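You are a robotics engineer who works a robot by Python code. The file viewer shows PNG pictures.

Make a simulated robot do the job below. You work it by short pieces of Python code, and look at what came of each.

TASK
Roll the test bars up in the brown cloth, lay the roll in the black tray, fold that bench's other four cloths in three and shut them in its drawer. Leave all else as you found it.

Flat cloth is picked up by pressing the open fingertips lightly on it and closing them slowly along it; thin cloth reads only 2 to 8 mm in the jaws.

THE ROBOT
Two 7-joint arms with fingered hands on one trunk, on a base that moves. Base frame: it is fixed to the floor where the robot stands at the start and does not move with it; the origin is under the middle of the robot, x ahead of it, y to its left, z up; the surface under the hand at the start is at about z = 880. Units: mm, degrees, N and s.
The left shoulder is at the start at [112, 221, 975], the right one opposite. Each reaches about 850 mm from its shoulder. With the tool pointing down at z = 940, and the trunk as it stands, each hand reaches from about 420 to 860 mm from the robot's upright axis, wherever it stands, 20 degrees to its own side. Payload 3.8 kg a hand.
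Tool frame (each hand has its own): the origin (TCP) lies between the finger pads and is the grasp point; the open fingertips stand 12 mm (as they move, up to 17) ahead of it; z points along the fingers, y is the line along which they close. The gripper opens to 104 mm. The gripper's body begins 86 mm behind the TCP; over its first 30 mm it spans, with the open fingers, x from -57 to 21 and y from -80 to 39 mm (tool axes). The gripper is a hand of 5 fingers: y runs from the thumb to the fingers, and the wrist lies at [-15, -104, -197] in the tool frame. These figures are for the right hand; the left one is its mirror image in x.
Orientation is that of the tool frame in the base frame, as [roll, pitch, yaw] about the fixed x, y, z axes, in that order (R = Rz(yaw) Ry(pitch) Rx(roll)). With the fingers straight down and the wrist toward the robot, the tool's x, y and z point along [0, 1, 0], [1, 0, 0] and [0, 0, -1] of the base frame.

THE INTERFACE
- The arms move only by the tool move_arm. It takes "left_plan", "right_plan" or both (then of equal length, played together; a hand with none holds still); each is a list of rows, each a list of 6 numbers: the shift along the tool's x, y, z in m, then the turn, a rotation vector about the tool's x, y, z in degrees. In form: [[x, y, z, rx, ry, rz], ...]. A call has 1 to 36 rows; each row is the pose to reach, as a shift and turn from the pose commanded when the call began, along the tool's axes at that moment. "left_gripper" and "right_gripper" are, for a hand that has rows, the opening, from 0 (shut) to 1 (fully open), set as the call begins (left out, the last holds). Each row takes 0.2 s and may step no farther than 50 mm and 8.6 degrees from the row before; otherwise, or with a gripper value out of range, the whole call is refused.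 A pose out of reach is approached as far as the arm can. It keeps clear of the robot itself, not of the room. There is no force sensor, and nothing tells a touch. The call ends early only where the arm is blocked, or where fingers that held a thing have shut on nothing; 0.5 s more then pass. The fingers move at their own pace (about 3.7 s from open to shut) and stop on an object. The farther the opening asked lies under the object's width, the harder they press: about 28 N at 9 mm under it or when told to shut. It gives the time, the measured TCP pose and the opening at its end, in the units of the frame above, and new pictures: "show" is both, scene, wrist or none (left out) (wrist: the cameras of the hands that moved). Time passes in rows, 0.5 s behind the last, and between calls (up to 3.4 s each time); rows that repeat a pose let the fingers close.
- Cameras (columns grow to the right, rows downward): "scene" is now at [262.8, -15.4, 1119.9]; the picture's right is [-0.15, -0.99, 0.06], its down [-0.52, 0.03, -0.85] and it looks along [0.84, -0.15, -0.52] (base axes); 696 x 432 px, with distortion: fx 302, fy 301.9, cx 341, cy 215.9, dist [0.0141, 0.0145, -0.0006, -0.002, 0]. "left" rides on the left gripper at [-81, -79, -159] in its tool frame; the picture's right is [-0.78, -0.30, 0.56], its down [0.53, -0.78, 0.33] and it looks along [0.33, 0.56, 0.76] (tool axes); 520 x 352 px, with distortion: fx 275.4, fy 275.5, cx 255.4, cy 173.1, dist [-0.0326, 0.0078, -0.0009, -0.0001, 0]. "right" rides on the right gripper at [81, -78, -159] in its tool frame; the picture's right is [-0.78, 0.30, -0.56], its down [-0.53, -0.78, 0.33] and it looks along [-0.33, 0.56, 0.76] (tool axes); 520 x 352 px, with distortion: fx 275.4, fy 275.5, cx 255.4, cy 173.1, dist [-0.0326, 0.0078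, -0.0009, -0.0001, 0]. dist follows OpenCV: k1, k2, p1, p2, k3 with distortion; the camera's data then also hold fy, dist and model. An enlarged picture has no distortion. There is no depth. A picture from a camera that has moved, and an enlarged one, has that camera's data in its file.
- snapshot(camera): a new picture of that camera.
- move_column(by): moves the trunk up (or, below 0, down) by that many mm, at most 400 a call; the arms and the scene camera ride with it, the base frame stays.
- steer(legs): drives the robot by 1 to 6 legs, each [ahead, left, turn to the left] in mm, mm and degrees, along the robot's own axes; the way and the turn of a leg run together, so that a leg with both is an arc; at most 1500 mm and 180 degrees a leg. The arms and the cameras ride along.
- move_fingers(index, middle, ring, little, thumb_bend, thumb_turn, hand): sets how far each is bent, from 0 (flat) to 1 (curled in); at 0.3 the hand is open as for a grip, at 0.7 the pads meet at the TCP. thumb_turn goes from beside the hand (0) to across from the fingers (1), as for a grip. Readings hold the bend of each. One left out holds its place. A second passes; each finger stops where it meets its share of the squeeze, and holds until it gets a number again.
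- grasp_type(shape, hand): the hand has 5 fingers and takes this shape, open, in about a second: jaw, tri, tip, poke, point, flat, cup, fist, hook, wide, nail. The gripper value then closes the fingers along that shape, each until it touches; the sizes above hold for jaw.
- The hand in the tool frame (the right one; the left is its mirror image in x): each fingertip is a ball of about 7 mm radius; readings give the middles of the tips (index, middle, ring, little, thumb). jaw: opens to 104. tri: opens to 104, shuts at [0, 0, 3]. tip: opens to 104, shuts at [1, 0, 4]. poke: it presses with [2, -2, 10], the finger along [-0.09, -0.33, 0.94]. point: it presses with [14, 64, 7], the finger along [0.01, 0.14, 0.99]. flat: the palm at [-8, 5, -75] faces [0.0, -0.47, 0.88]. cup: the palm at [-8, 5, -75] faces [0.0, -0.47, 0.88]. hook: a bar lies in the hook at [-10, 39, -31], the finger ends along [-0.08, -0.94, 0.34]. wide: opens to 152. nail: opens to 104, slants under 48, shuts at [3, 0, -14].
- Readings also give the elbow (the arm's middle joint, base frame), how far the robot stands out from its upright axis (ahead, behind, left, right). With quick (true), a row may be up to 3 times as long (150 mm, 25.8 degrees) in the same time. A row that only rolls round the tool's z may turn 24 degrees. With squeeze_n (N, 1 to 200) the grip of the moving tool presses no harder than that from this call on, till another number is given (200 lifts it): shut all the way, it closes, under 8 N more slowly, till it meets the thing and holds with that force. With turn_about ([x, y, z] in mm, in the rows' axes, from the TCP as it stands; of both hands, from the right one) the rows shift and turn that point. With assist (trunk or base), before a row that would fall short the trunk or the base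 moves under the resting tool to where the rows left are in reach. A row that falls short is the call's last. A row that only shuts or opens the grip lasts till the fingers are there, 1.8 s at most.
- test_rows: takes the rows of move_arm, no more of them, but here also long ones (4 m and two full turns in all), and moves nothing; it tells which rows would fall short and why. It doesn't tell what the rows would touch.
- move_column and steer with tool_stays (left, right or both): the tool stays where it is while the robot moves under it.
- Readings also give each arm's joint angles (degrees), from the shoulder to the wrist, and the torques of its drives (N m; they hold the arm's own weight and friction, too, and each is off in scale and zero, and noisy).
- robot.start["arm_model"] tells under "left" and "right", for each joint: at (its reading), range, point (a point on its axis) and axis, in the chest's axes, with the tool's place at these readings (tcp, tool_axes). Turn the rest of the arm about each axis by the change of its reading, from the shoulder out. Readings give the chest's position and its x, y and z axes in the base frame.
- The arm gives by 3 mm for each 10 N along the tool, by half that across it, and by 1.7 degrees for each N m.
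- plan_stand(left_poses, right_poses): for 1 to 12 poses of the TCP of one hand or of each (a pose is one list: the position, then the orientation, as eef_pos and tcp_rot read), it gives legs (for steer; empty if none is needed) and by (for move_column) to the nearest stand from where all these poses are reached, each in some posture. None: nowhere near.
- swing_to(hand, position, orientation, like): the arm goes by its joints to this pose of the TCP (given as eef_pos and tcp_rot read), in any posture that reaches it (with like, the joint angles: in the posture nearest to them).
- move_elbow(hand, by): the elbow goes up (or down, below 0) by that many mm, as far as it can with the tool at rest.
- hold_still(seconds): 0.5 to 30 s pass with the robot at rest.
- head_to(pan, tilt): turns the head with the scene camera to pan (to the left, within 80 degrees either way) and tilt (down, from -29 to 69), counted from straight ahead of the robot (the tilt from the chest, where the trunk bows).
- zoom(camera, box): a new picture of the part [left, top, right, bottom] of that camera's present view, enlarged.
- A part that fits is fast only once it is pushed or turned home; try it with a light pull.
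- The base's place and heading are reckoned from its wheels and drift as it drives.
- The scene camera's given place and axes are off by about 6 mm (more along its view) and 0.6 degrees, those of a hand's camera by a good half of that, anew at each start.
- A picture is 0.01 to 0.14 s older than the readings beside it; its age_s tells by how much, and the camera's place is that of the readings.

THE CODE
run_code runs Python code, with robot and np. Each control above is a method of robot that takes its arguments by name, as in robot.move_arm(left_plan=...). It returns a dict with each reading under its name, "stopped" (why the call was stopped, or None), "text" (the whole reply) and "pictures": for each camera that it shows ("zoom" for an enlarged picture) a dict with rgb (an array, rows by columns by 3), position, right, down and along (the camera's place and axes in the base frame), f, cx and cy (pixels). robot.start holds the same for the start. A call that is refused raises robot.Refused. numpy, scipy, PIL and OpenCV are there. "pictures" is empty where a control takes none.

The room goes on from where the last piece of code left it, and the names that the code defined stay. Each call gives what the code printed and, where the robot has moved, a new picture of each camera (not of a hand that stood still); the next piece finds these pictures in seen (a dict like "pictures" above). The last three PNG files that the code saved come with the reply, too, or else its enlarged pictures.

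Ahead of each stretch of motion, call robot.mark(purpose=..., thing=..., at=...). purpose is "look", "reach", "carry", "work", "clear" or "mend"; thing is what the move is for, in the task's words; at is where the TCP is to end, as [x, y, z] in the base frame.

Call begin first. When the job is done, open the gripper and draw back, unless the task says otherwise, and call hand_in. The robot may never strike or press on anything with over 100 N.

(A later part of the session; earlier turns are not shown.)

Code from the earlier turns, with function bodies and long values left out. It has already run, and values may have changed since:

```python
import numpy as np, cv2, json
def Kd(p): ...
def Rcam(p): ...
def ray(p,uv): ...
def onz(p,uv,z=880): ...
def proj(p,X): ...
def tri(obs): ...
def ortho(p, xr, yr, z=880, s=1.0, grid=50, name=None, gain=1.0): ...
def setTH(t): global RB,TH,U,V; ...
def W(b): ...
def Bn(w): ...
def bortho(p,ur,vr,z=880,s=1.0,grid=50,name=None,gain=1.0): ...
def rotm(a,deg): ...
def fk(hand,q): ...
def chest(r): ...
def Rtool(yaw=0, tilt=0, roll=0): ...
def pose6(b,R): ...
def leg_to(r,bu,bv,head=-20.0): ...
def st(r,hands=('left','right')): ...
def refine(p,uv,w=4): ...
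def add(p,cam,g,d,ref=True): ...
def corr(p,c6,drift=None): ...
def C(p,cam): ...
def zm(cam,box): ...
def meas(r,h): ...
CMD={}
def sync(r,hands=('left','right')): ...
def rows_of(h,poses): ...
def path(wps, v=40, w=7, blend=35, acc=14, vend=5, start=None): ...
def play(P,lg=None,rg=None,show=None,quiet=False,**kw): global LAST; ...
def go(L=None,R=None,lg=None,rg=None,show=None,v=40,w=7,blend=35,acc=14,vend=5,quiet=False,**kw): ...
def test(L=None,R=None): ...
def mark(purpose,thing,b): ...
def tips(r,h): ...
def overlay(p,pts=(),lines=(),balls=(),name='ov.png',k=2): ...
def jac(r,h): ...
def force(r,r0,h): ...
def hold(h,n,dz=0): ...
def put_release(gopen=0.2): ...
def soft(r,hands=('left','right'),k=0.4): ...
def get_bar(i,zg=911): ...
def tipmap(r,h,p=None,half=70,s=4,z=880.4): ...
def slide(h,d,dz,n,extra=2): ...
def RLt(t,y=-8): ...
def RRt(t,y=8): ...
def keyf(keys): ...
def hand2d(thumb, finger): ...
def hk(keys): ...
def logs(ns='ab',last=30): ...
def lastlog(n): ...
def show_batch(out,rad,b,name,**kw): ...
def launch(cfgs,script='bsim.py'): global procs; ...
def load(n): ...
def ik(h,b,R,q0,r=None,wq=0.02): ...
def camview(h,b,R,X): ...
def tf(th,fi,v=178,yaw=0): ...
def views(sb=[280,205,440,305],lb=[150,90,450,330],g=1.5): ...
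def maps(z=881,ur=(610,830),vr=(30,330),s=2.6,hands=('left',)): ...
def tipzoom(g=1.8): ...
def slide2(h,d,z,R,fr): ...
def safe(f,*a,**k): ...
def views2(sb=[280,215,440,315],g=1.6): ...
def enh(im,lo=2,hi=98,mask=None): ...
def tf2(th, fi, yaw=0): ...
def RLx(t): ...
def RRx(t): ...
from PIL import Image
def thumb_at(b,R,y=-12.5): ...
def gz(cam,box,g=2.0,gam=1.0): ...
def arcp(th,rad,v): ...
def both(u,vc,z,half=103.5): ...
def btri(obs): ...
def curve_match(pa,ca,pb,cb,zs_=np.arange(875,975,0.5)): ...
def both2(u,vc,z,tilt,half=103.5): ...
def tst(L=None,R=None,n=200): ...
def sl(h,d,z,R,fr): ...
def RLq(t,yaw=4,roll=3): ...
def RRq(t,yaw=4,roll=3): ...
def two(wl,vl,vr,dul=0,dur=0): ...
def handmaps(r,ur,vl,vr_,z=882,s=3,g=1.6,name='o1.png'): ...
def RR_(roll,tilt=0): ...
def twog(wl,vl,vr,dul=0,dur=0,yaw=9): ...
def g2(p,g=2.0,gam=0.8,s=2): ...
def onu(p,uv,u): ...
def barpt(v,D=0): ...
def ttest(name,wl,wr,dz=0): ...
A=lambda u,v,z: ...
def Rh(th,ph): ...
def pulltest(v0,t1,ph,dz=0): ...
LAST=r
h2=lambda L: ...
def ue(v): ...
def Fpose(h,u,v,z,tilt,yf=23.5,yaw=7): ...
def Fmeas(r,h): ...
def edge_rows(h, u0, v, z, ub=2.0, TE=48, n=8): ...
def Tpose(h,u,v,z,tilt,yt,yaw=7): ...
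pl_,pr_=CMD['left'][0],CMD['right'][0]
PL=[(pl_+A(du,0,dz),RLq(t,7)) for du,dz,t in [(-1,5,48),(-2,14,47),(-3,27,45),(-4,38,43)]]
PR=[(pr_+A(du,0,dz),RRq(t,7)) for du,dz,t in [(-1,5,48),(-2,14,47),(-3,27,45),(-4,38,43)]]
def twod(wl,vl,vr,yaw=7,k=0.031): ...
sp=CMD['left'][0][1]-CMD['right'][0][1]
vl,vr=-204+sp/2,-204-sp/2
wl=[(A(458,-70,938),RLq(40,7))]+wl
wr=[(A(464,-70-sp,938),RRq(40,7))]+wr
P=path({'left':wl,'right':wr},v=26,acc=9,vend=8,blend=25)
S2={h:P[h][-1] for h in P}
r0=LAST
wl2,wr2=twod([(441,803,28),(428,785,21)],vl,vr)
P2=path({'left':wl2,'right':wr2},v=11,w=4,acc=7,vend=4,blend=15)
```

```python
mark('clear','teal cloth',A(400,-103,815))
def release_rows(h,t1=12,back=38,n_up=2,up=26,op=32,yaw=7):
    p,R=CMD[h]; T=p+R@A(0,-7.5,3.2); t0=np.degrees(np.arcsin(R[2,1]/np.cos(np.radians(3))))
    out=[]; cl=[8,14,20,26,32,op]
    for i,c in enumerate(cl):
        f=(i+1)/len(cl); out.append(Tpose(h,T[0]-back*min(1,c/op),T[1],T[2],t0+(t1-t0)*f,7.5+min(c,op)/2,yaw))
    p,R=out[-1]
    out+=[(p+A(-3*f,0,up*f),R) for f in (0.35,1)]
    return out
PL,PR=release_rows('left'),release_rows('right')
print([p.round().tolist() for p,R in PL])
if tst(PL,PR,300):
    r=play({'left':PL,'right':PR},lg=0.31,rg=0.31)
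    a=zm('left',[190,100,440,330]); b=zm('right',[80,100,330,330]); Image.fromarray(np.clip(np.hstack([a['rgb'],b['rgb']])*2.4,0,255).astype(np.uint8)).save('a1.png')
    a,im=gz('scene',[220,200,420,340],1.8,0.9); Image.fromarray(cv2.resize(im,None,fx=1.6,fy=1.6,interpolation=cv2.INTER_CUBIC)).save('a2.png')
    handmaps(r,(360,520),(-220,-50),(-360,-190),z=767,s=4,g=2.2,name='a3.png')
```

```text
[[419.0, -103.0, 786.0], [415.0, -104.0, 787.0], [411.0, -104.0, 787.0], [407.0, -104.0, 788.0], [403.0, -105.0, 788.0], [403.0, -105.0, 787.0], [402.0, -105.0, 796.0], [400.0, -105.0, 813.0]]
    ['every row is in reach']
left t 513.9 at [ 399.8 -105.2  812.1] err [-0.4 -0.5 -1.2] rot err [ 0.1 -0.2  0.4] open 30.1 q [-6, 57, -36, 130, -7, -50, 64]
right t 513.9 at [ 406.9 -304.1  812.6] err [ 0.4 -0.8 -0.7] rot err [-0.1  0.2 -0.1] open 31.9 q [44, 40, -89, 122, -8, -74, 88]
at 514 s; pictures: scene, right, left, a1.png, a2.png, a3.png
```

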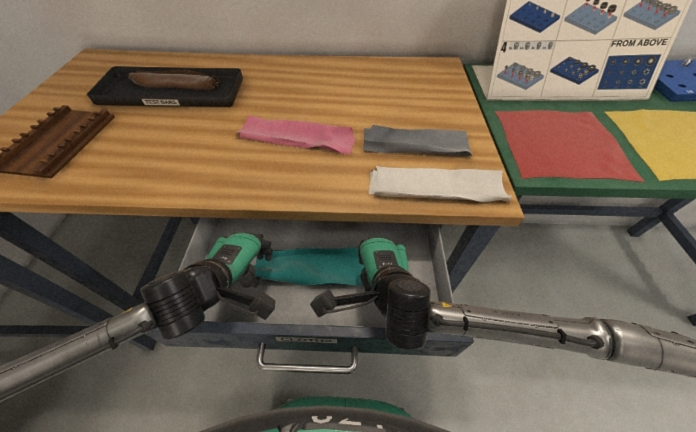

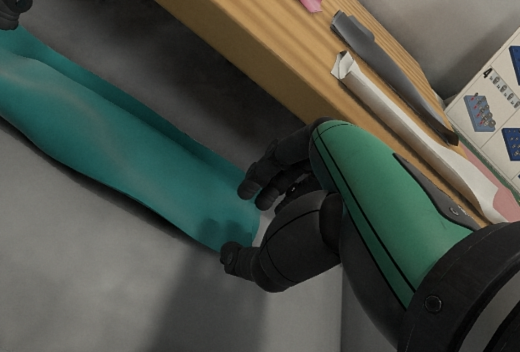

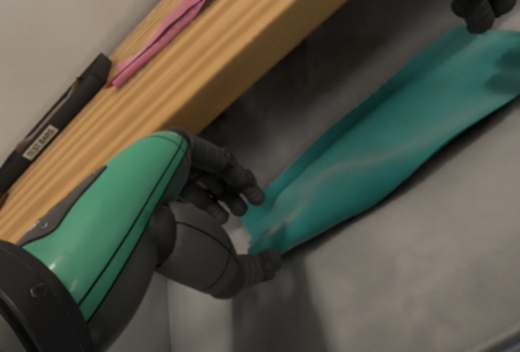

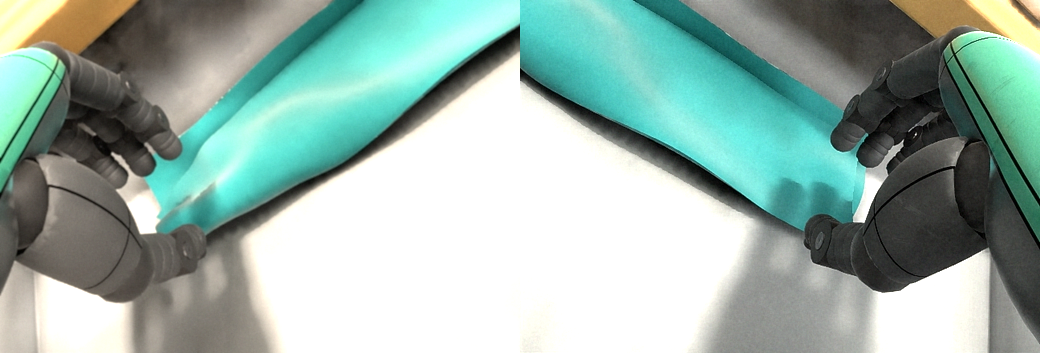

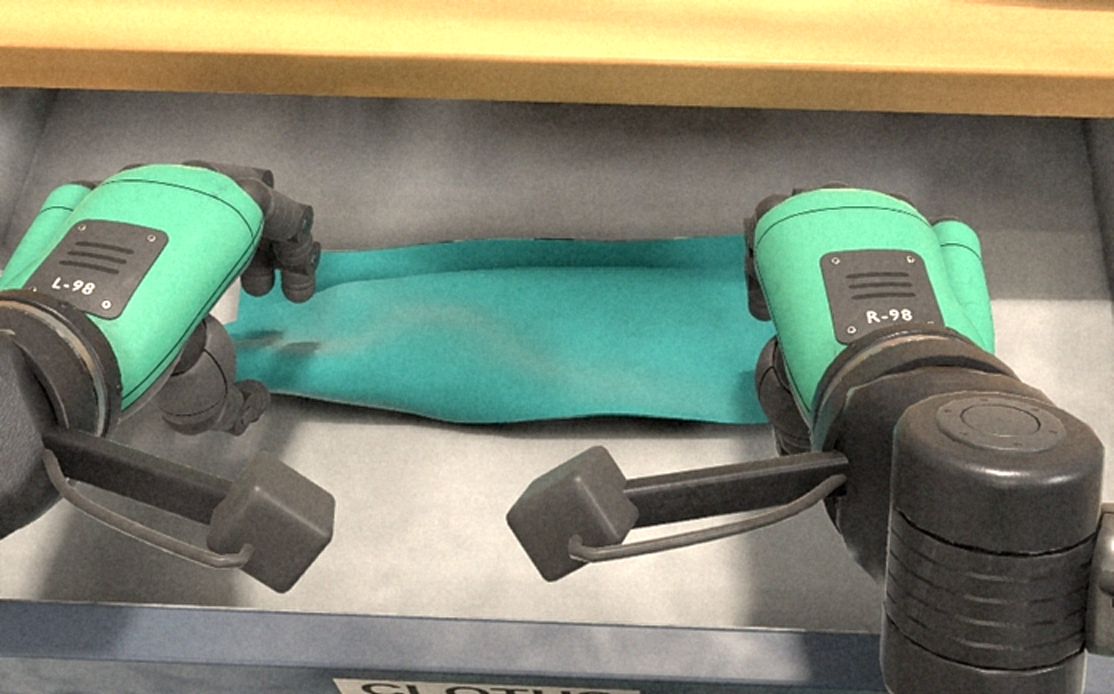

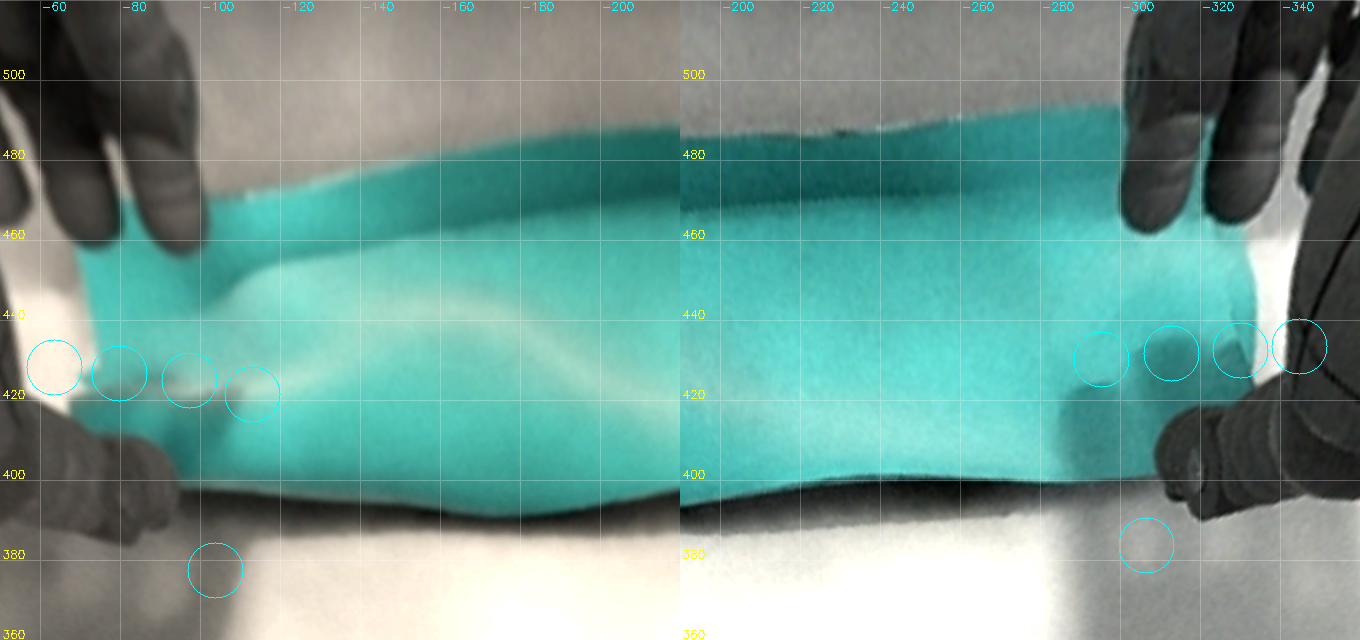

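```python
a,im=gz('left',[225,165,335,275],2.6,0.9); Image.fromarray(cv2.resize(im,None,fx=2,fy=2,interpolation=cv2.INTER_CUBIC)).save('a1.png')
a,im=gz('scene',[245,240,305,290],2.2,0.9); Image.fromarray(cv2.resize(im,None,fx=1.6,fy=1.6,interpolation=cv2.INTER_CUBIC)).save('a2.png')
a,im=gz('right',[0,0,130,130],2.8,0.9); Image.fromarray(cv2.resize(im,None,fx=2,fy=2,interpolation=cv2.INTER_CUBIC)).save('a3.png')
```

```text
at 514 s; pictures: a1.png, a2.png, a3.png
```

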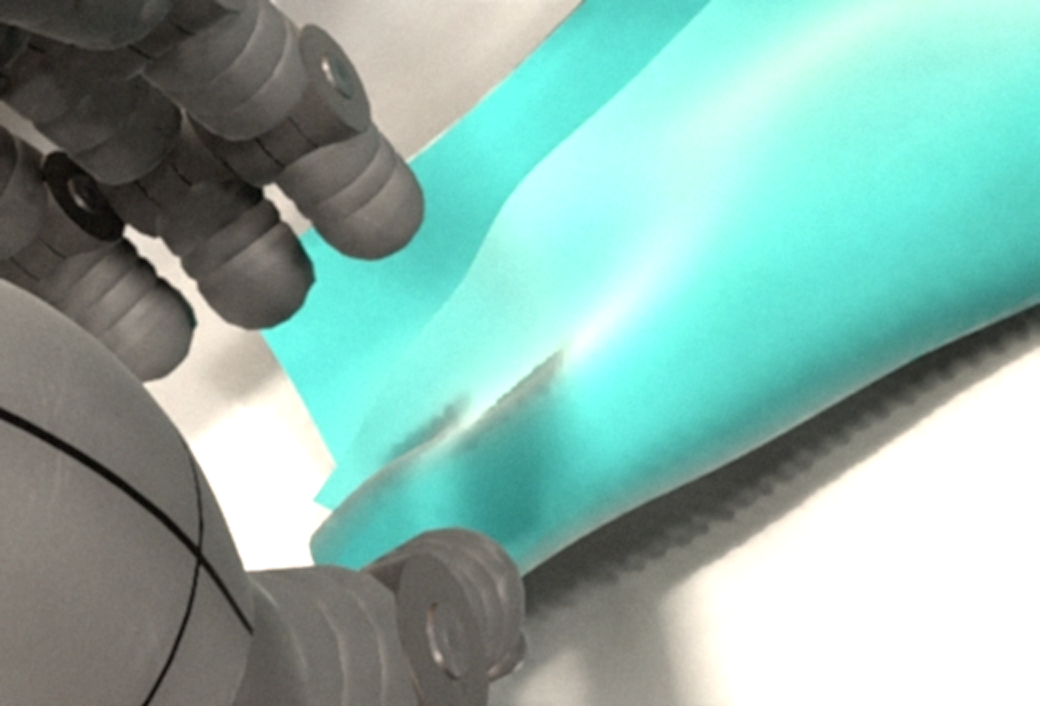

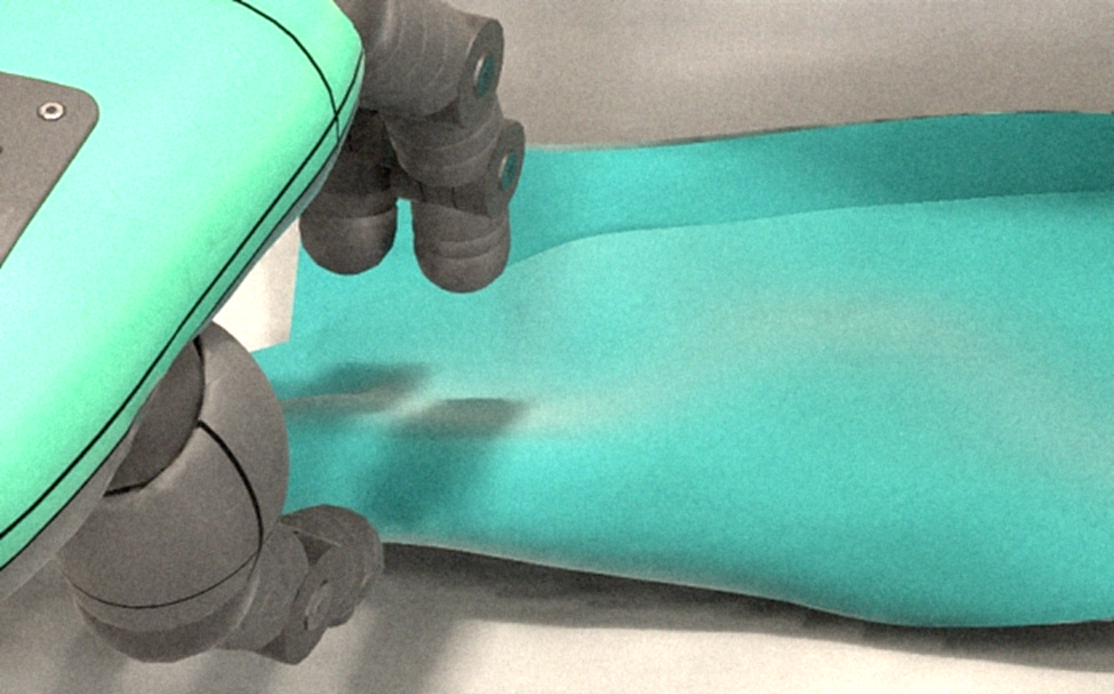

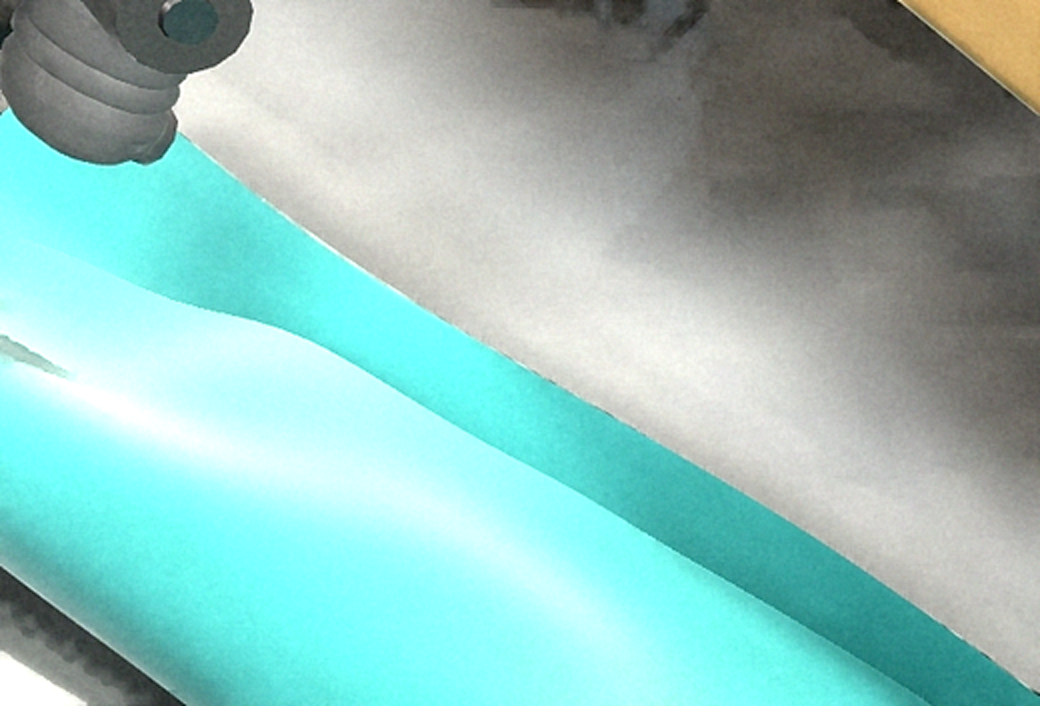

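```python
mark('mend','teal cloth',Tpose('left',404,-92,772,1,14.5,4)[0])
r0=LAST
P=path({'left':[(Tpose('left',403,-92,802,1,14.5,4)),(Tpose('left',404,-92,774,1,14.5,4))]},v=12,w=4,acc=7,vend=3,blend=8)
if tst(P['left']):
    r=play(P,lg=0.135); print(Fmeas(r,'left'),force(r,r0,'left'))
    a,im=gz('left',[215,165,325,275],2.6,0.9); Image.fromarray(cv2.resize(im,None,fx=2,fy=2,interpolation=cv2.INTER_CUBIC)).save('a1.png')
```

```text
['every row is in reach']
left t 515.7 at [418.3 -93.5 778.7] err [-0.1 -0.6  1.3] rot err [-0.  -0.1 -0.1] open 14.3 q [5, 52, -39, 120, 11, -56, 54]
(array([432.89354833, -92.26037394, 774.85405922]), array([403.08100643, -92.5485143 , 775.51118972])) [2.  0.8 2.1]
at 516 s; pictures: scene, left, a1.png
```

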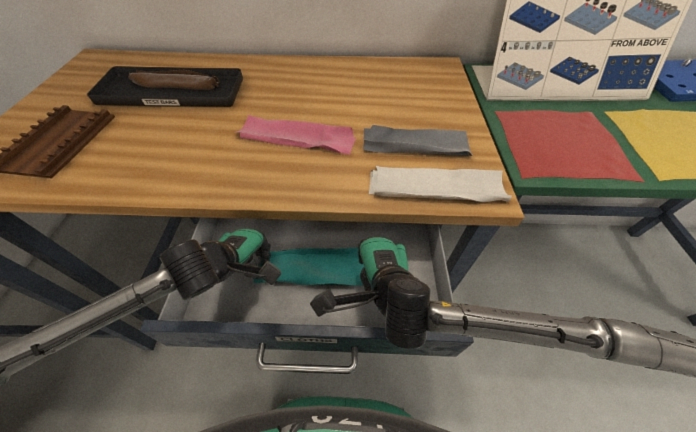

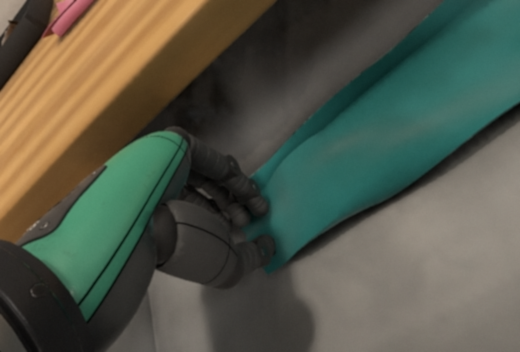

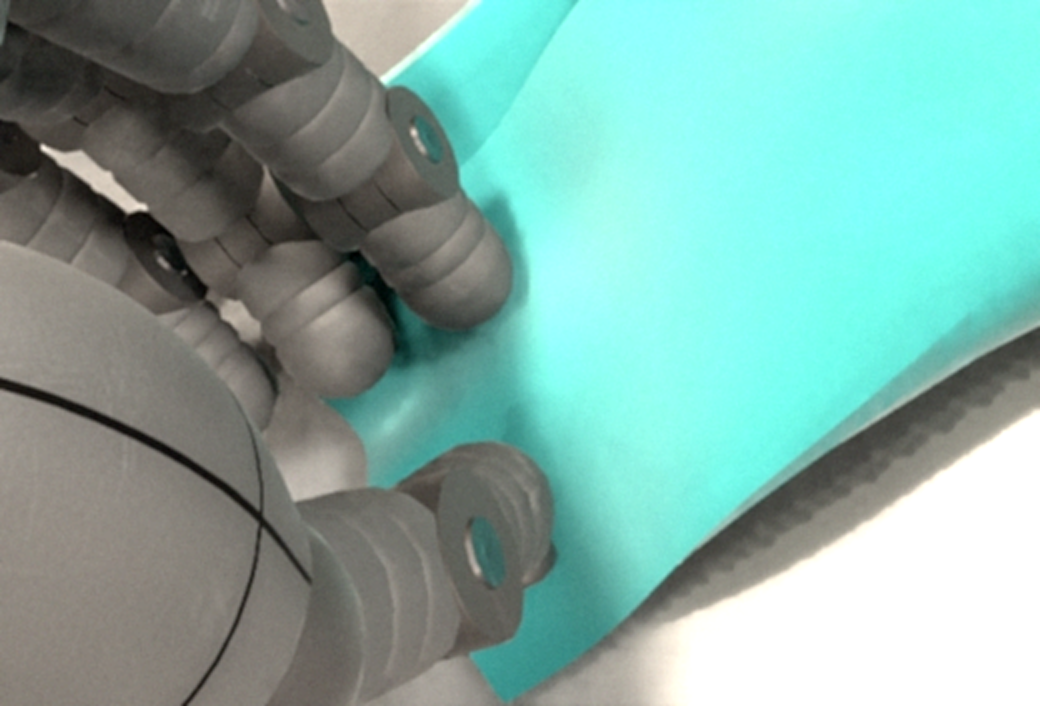

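```python
PL=[Tpose('left',404,-92,773.5,1,yt,4) for yt in (18,20.5,21)]
r=play({'left':PL},lg=0.26,quiet=True)
WL,WR=-331,-553
mark('reach','white cloth',Fpose('left',575,WL,889,1,yaw=4)[0])
pl_,pr_=CMD['left'][0],CMD['right'][0]
wl=[(pl_+A(-3,0,30),RLq(1)),(A(412,-100,930),RLq(1)),Fpose('left',565,WL,938,1,yaw=4)]
wr=[(pr_+A(0,-5,20),RRq(8,6)),(A(420,-322,935),RRq(3)),Fpose('right',565,WR,938,1,yaw=4)]
P=path({'left':wl,'right':wr},blend=[12,40])
print([p.round().tolist() for p,R in P['left']])
if tst(P['left'],P['right'],300):
    k=2
    r=play({h:P[h][:k] for h in P},quiet=True)
    r=play({h:P[h][k:] for h in P},lg=0.31,rg=0.31)
    handmaps(r,(490,660),(-420,-270),(-610,-460),z=884,s=4.2,g=1.1,name='a1.png')
    a,im=gz('scene',[220,200,420,340],1.8,0.9); Image.fromarray(bortho(a,(280,530),(-400,0),z=768,s=3,grid=20,gain=2)).save('a2.png')
```

```text
[[424.0, -93.0, 791.0], [421.0, -94.0, 817.0], [418.0, -96.0, 856.0], [415.0, -98.0, 894.0], [421.0, -115.0, 926.0], [439.0, -149.0, 932.0], [458.0, -182.0, 934.0], [477.0, -216.0, 936.0], [496.0, -250.0, 937.0], [515.0, -284.0, 939.0], [530.0, -311.0, 941.0], [539.0, -327.0, 941.0], [541.0, -332.0, 942.0]]
    ['every row is in reach']
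left t 520.6 at [ 541.4 -332.   939.7] err [ 0.1 -0.4 -1.8] rot err [ 0.3 -0.2  0.2] open 32.2 q [47, 8, -54, 96, 12, -89, 52]
right t 520.6 at [ 541.  -553.8  940.4] err [-0.3 -1.4 -1.1] rot err [ 0.1 -0.4  0.1] open 31.9 q [59, 72, -66, 112, 54, -53, 44]
at 521 s; pictures: scene, right, left, a1.png, a2.png
```

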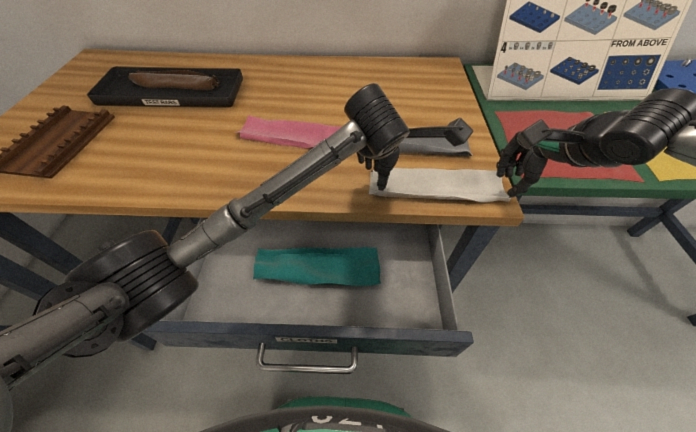

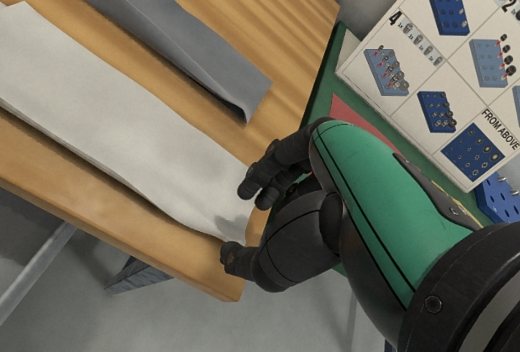

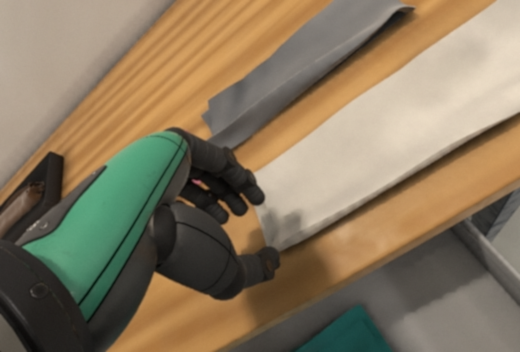

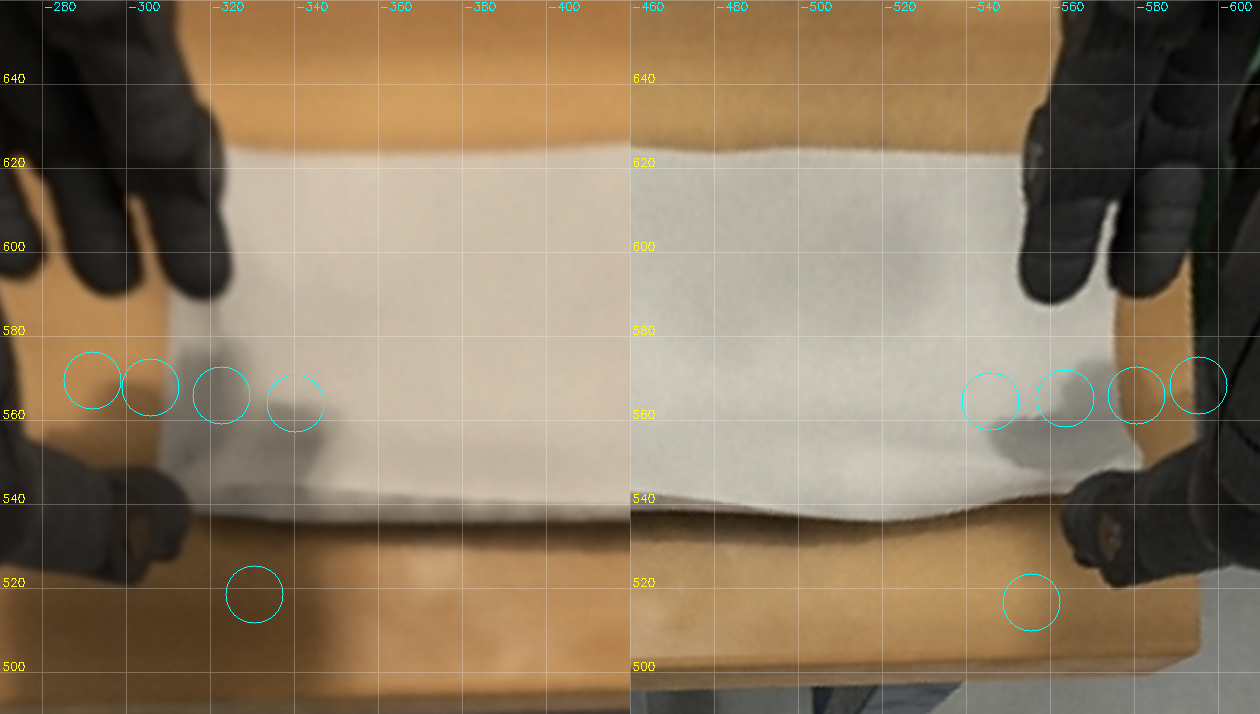

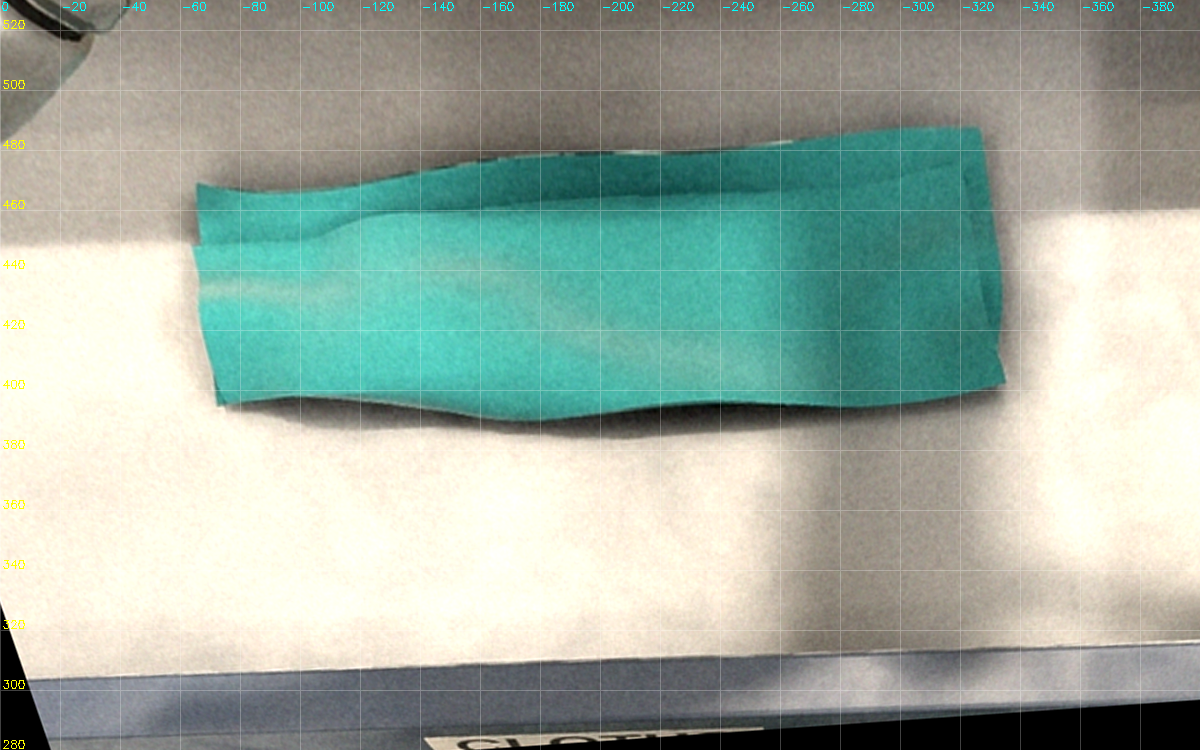

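```python
def edge_rows(h,u0,v,z,u1,TE=48,n=8,yf=23.5,yaw=7):
    s=(1-np.cos(np.pi*np.arange(1,n+1)/n))/2*0.35+0.65*np.arange(1,n+1)/n
    return [Fpose(h,u0+(u1-u0)*min(1,f*1.15),v,z,1+(TE-1)*f,yf,yaw) for f in s]
WL,WR=-333,-551; YF=25.5; zF=888.7
uL1,uR1=496,504.5
P=path({'left':[Fpose('left',577,WL,915,1,YF,4),Fpose('left',577,WL,zF,1,YF,4)],'right':[Fpose('right',581,WR,915,1,YF,4),Fpose('right',581,WR,zF,1,YF,4)]},v=16,acc=8,vend=3,blend=10)
PL=[Fpose('left',u,WL,zF,1,YF,4) for u in (572,561,548,536)]+edge_rows('left',536,WL,zF,uL1,yf=YF,yaw=4)
PR=[Fpose('right',u,WR,zF,1,YF,4) for u in (577,567,555,544)]+edge_rows('right',544,WR,zF,uR1,yf=YF,yaw=4)
if tst(P['left']+PL,P['right']+PR,300):
    r=play(P,lg=0.35,rg=0.35)
    dz={h:Fmeas(r,h)[0][2]-zF for h in ('left','right')}; print(dz,[Fmeas(r,h) for h in dz])
    tipzoom(1.3)
    if min(dz.values())>0.7 and max(dz.values())<5:
        mark('work','white cloth',PL[-1][0])
        r=play({'left':PL,'right':PR})
        for h in ('left','right'): print(Fmeas(r,h))
        za=zm('left',[190,130,400,320]); zb=zm('right',[120,130,330,320]); Image.fromarray(np.clip(np.hstack([za['rgb'],zb['rgb']])*1.3,0,255).astype(np.uint8)).save('a1.png')
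        zs,im=gz('scene',[350,150,550,260],1.15,0.9); Image.fromarray(cv2.resize(im,None,fx=1.6,fy=1.6,interpolation=cv2.INTER_CUBIC)).save('a2.png')
```

```text
['every row is in reach']
left t 522.0 at [ 551.9 -334.1  896.9] err [ 0.6 -0.5  4.7] rot err [ 0.  -0.8  0.2] open 37.2 q [46, 8, -56, 90, 10, -81, 54]
right t 522.0 at [ 555.4 -551.2  894.4] err [ 0.1 -0.7  2.2] rot err [ 0.  -0.2  0.1] open 36.0 q [56, 67, -68, 105, 49, -49, 44]
{'left': np.float64(4.801354096967543), 'right': np.float64(2.5918072476945326)} [(array([ 577.22914371, -333.11267031,  893.5013541 ]), array([ 525.73538715, -331.80791597,  893.34119118])), (array([ 580.69104478, -551.86382643,  891.29180725]), array([ 529.72867677, -552.71813703,  890.57090493]))]
left t 524.9 at [ 475.2 -335.7  875.1] err [-0.7 -0.8  2.7] rot err [ 0.3 -0.6 -0.4] open 36.3 q [29, 19, -80, 102, -58, -73, 94]
right t 524.9 at [ 483.8 -550.3  874.2] err [-0.6 -1.3  1.8] rot err [-0.3 -0.3 -0.2] open 36.0 q [22, 76, -71, 117, -66, -55, 134]
(array([ 495.7357516 , -334.15690324,  891.80406728]), array([ 459.76944712, -334.85775791,  853.50251712]))
(array([ 503.67232638, -552.17007556,  890.32711159]), array([ 469.05673115, -550.1858973 ,  852.77000702]))
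at 525 s; pictures: scene, right, left, o1.png, a1.png, a2.png
```

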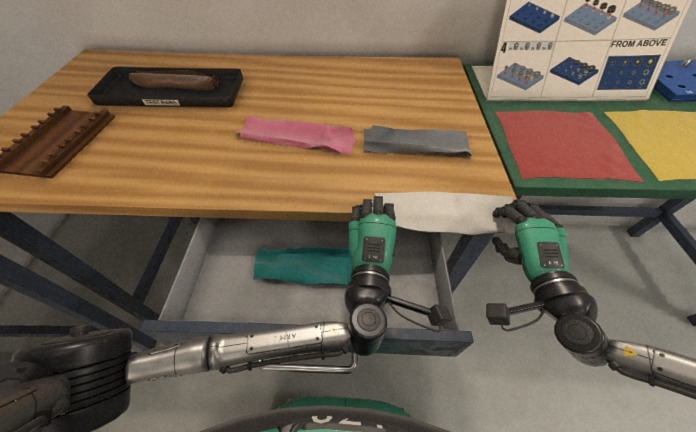

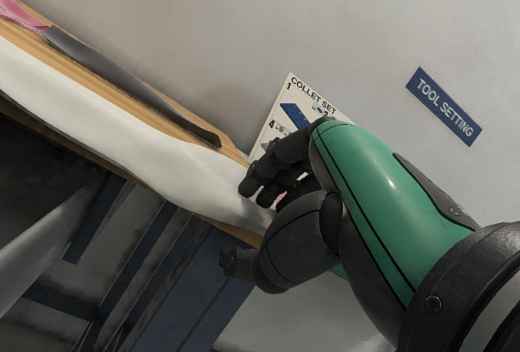

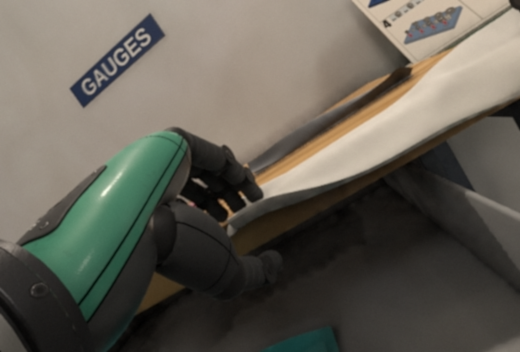

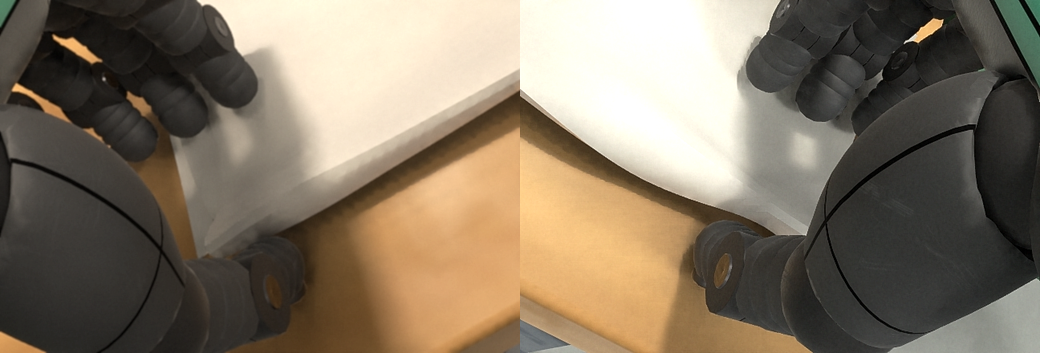

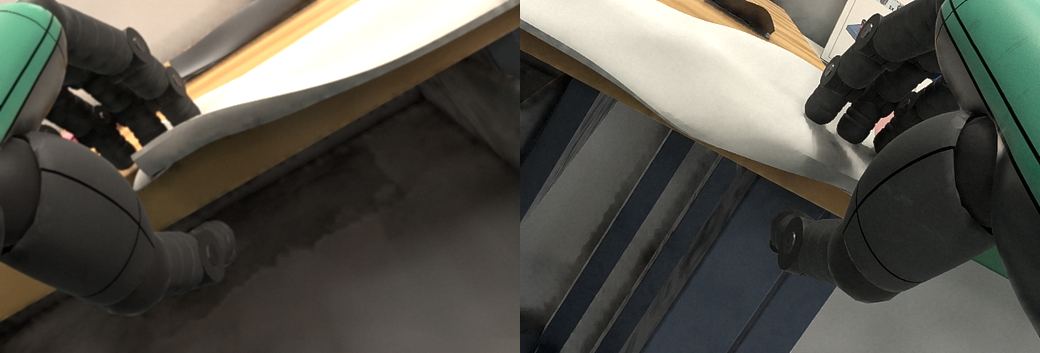

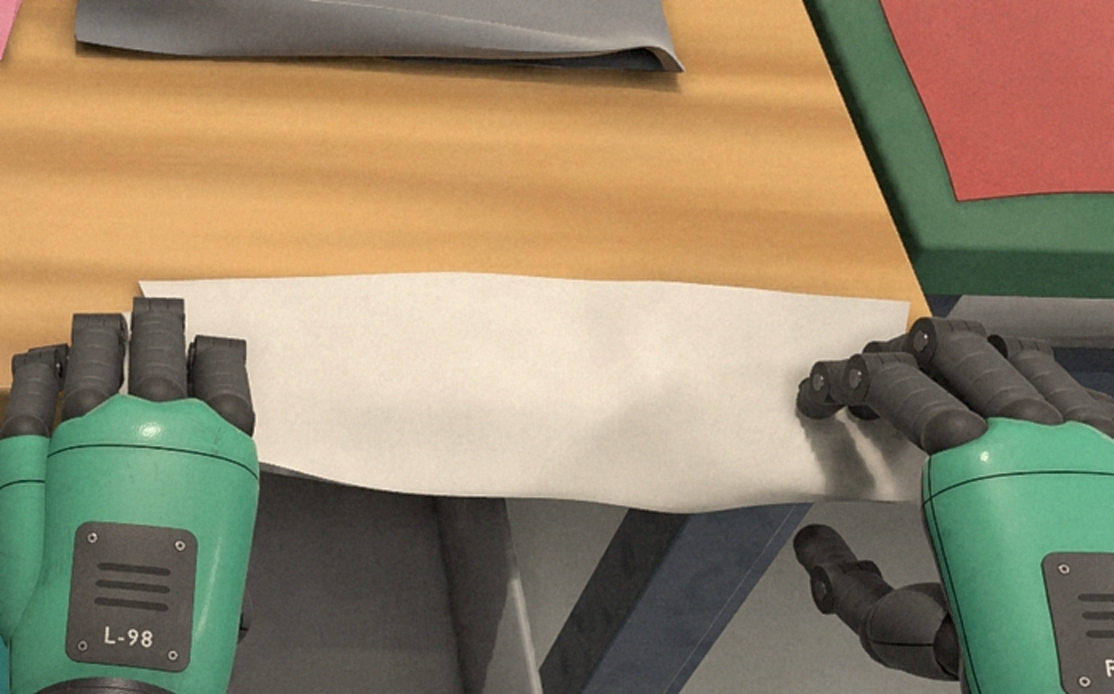

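```python
zr=np.arange(840,920,0.25)
print(curve_match(zs,np.array([(265,466),(320,480),(400,493)])/1.6,za,[(140,185),(180,160),(250,128),(330,97),(420,55),(500,12)],zr))
print(curve_match(zs,np.array([(690,513),(780,505),(850,500),(900,502)])/1.6,zb,[(60,55),(130,110),(170,137),(230,158),(290,180),(335,197)],zr))
a,im=gz('left',[205,170,305,270],2.2,0.7); b,im2=gz('right',[180,170,290,280],2.0,0.7)
Image.fromarray(cv2.resize(im,None,fx=2,fy=2,interpolation=cv2.INTER_CUBIC)).save('a1.png'); Image.fromarray(cv2.resize(im2,None,fx=2,fy=2,interpolation=cv2.INTER_CUBIC)).save('a2.png')
```

```text
[[ 4.657e+02 -3.551e+02  8.822e+02  3.000e-01]
 [ 4.618e+02 -3.732e+02  8.815e+02  3.000e-01]
 [ 4.606e+02 -4.000e+02  8.782e+02  5.000e-01]]
[[ 4.674e+02 -4.999e+02  8.662e+02  1.000e-01]
 [ 4.700e+02 -5.288e+02  8.700e+02  3.000e-01]
 [ 4.717e+02 -5.511e+02  8.728e+02  3.000e-01]
 [ 4.698e+02 -5.656e+02  8.758e+02  1.330e+01]]
at 526 s; pictures: a1.png, a2.png
```

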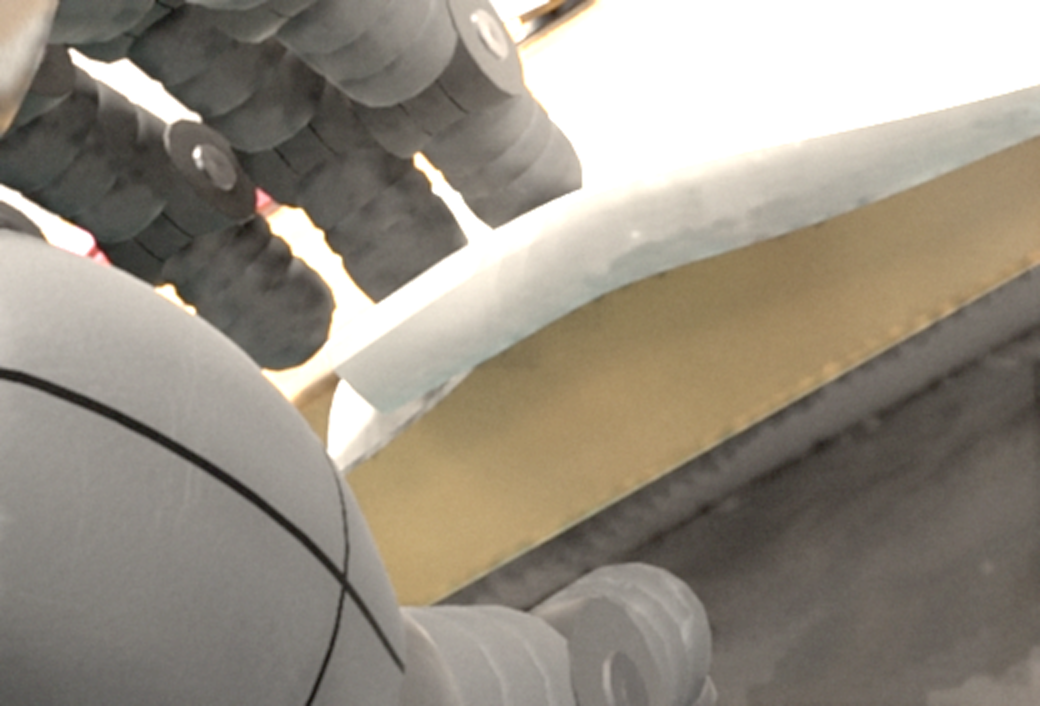

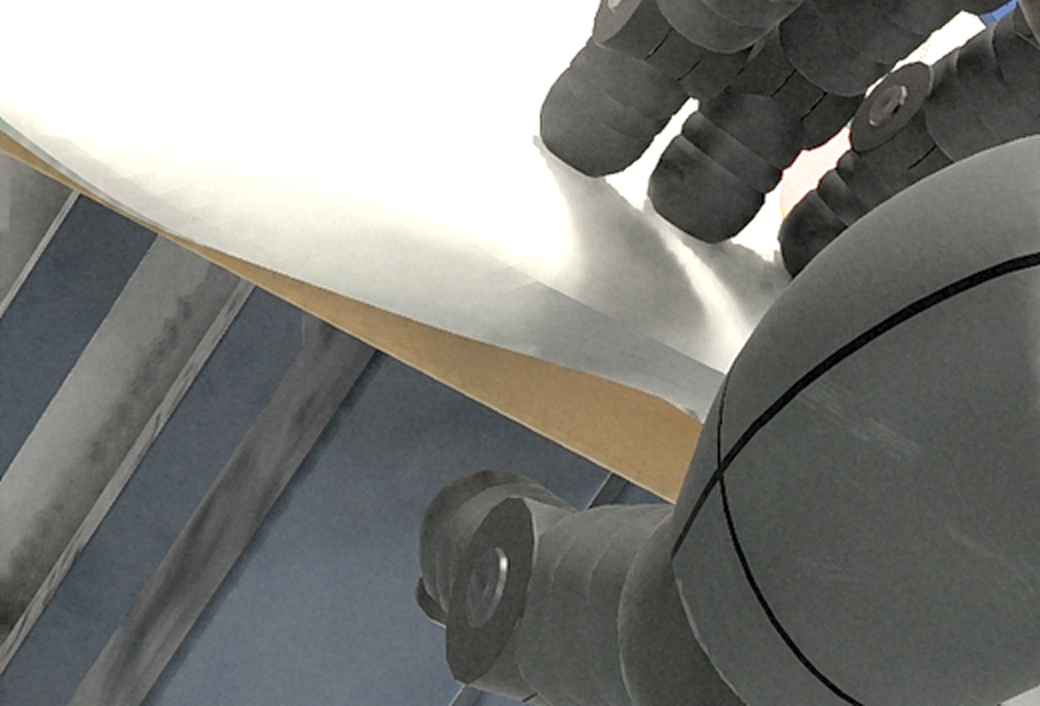

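```python
cl=np.array([11.8,17.6,23.5,29.4,35.3,41,41])
def close_rows(h,u1,v,zc,yf0,yaw,TE=48):
    return [Fpose(h,u1+du,v,zc+dz,TE,max(6,yf0-c/2),yaw) for du,dz,c in zip([1,3,3.5,2.5,1,0,0],[3,3.5,4,4,4,4,4],cl)]
P2L=close_rows('left',496,WL,891.8,YF,4); P2R=close_rows('right',504,WR,890.3,YF,4)
mark('reach','white cloth',P2L[-1][0])
pl_,pr_=P2L[-1][0],P2R[-1][0]
ups=[(-1,5,48),(-2,14,47),(-3,27,45),(-4,38,43)]
PL=[(pl_+A(du,-0.4*i,dz),RLq(t,4)) for i,(du,dz,t) in enumerate(ups)]; PR=[(pr_+A(du,0.4*i,dz),RRq(t,4)) for i,(du,dz,t) in enumerate(ups)]
if tst(P2L+PL,P2R+PR,300):
    r=play({'left':P2L,'right':P2R},lg=0,rg=0,squeeze_n=14)
    for h in ('left','right'): print(np.array(r[h+'_fingertips']).tolist())
    za=zm('left',[190,130,400,320]); zb=zm('right',[120,130,330,320]); Image.fromarray(np.clip(np.hstack([za['rgb'],zb['rgb']])*1.5,0,255).astype(np.uint8)).save('a3.png')
    mark('carry','white cloth',A(425,-95,795))
    r=safe(play,{'left':PL,'right':PR})
    for h in ('left','right'): print(np.array(r[h+'_fingertips']).tolist())
    a=zm('left',[190,100,440,330]); b=zm('right',[80,100,330,330]); Image.fromarray(np.clip(np.hstack([a['rgb'],b['rgb']])*1.6,0,255).astype(np.uint8)).save('a1.png')
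    zs,im=gz('scene',[350,150,550,260],1.15,0.9); Image.fromarray(cv2.resize(im,None,fx=1.6,fy=1.6,interpolation=cv2.INTER_CUBIC)).save('a2.png')
```

```text
['every row is in reach']
left t 527.7 at [ 489.  -335.8  892.8] err [ 0.  -0.7 -1.2] rot err [ 0.3 -0.1  0.2] open 3.1 q [30, 19, -78, 103, -56, -73, 91]
right t 527.7 at [ 496.8 -550.   891.2] err [-0.2 -1.1 -1.3] rot err [-0.2  0.1 -0.2] open 6.2 q [24, 77, -70, 119, -62, -52, 131]
[[-7.0, 7.5, 5.3], [10.2, 24.8, 3.4], [28.7, -0.7, 1.0], [42.1, 3.4, -12.1], [0.4, -6.9, 4.0]]
[[6.2, 4.7, 4.6], [-11.1, 25.4, 4.0], [-27.8, 5.7, 0.6], [-42.6, 2.6, -12.2], [-0.4, -10.3, 4.0]]
left t 529.1 at [ 485.3 -336.9  930.2] err [ 0.3 -0.6 -1.8] rot err [ 0.1 -0.1  0.3] open 0.0 q [32, 19, -75, 111, -45, -76, 81]
right t 529.1 at [ 492.6 -548.5  929.6] err [-0.4 -0.8 -0.9] rot err [ 0.  -0.1 -0.1] open 1.9 q [26, 84, -67, 128, -48, -48, 123]
[[-8.2, 2.8, 3.6], [11.3, 17.8, 3.3], [28.3, 6.2, -0.1], [42.5, 8.0, -12.0], [6.0, -1.3, 2.0]]
[[4.1, 5.6, 4.7], [-11.0, 18.2, 2.6], [-27.8, 5.7, 0.6], [-43.5, 8.0, -11.8], [-3.1, -6.8, 3.1]]
at 530 s; pictures: scene, right, left, a3.png, a1.png, a2.png
```

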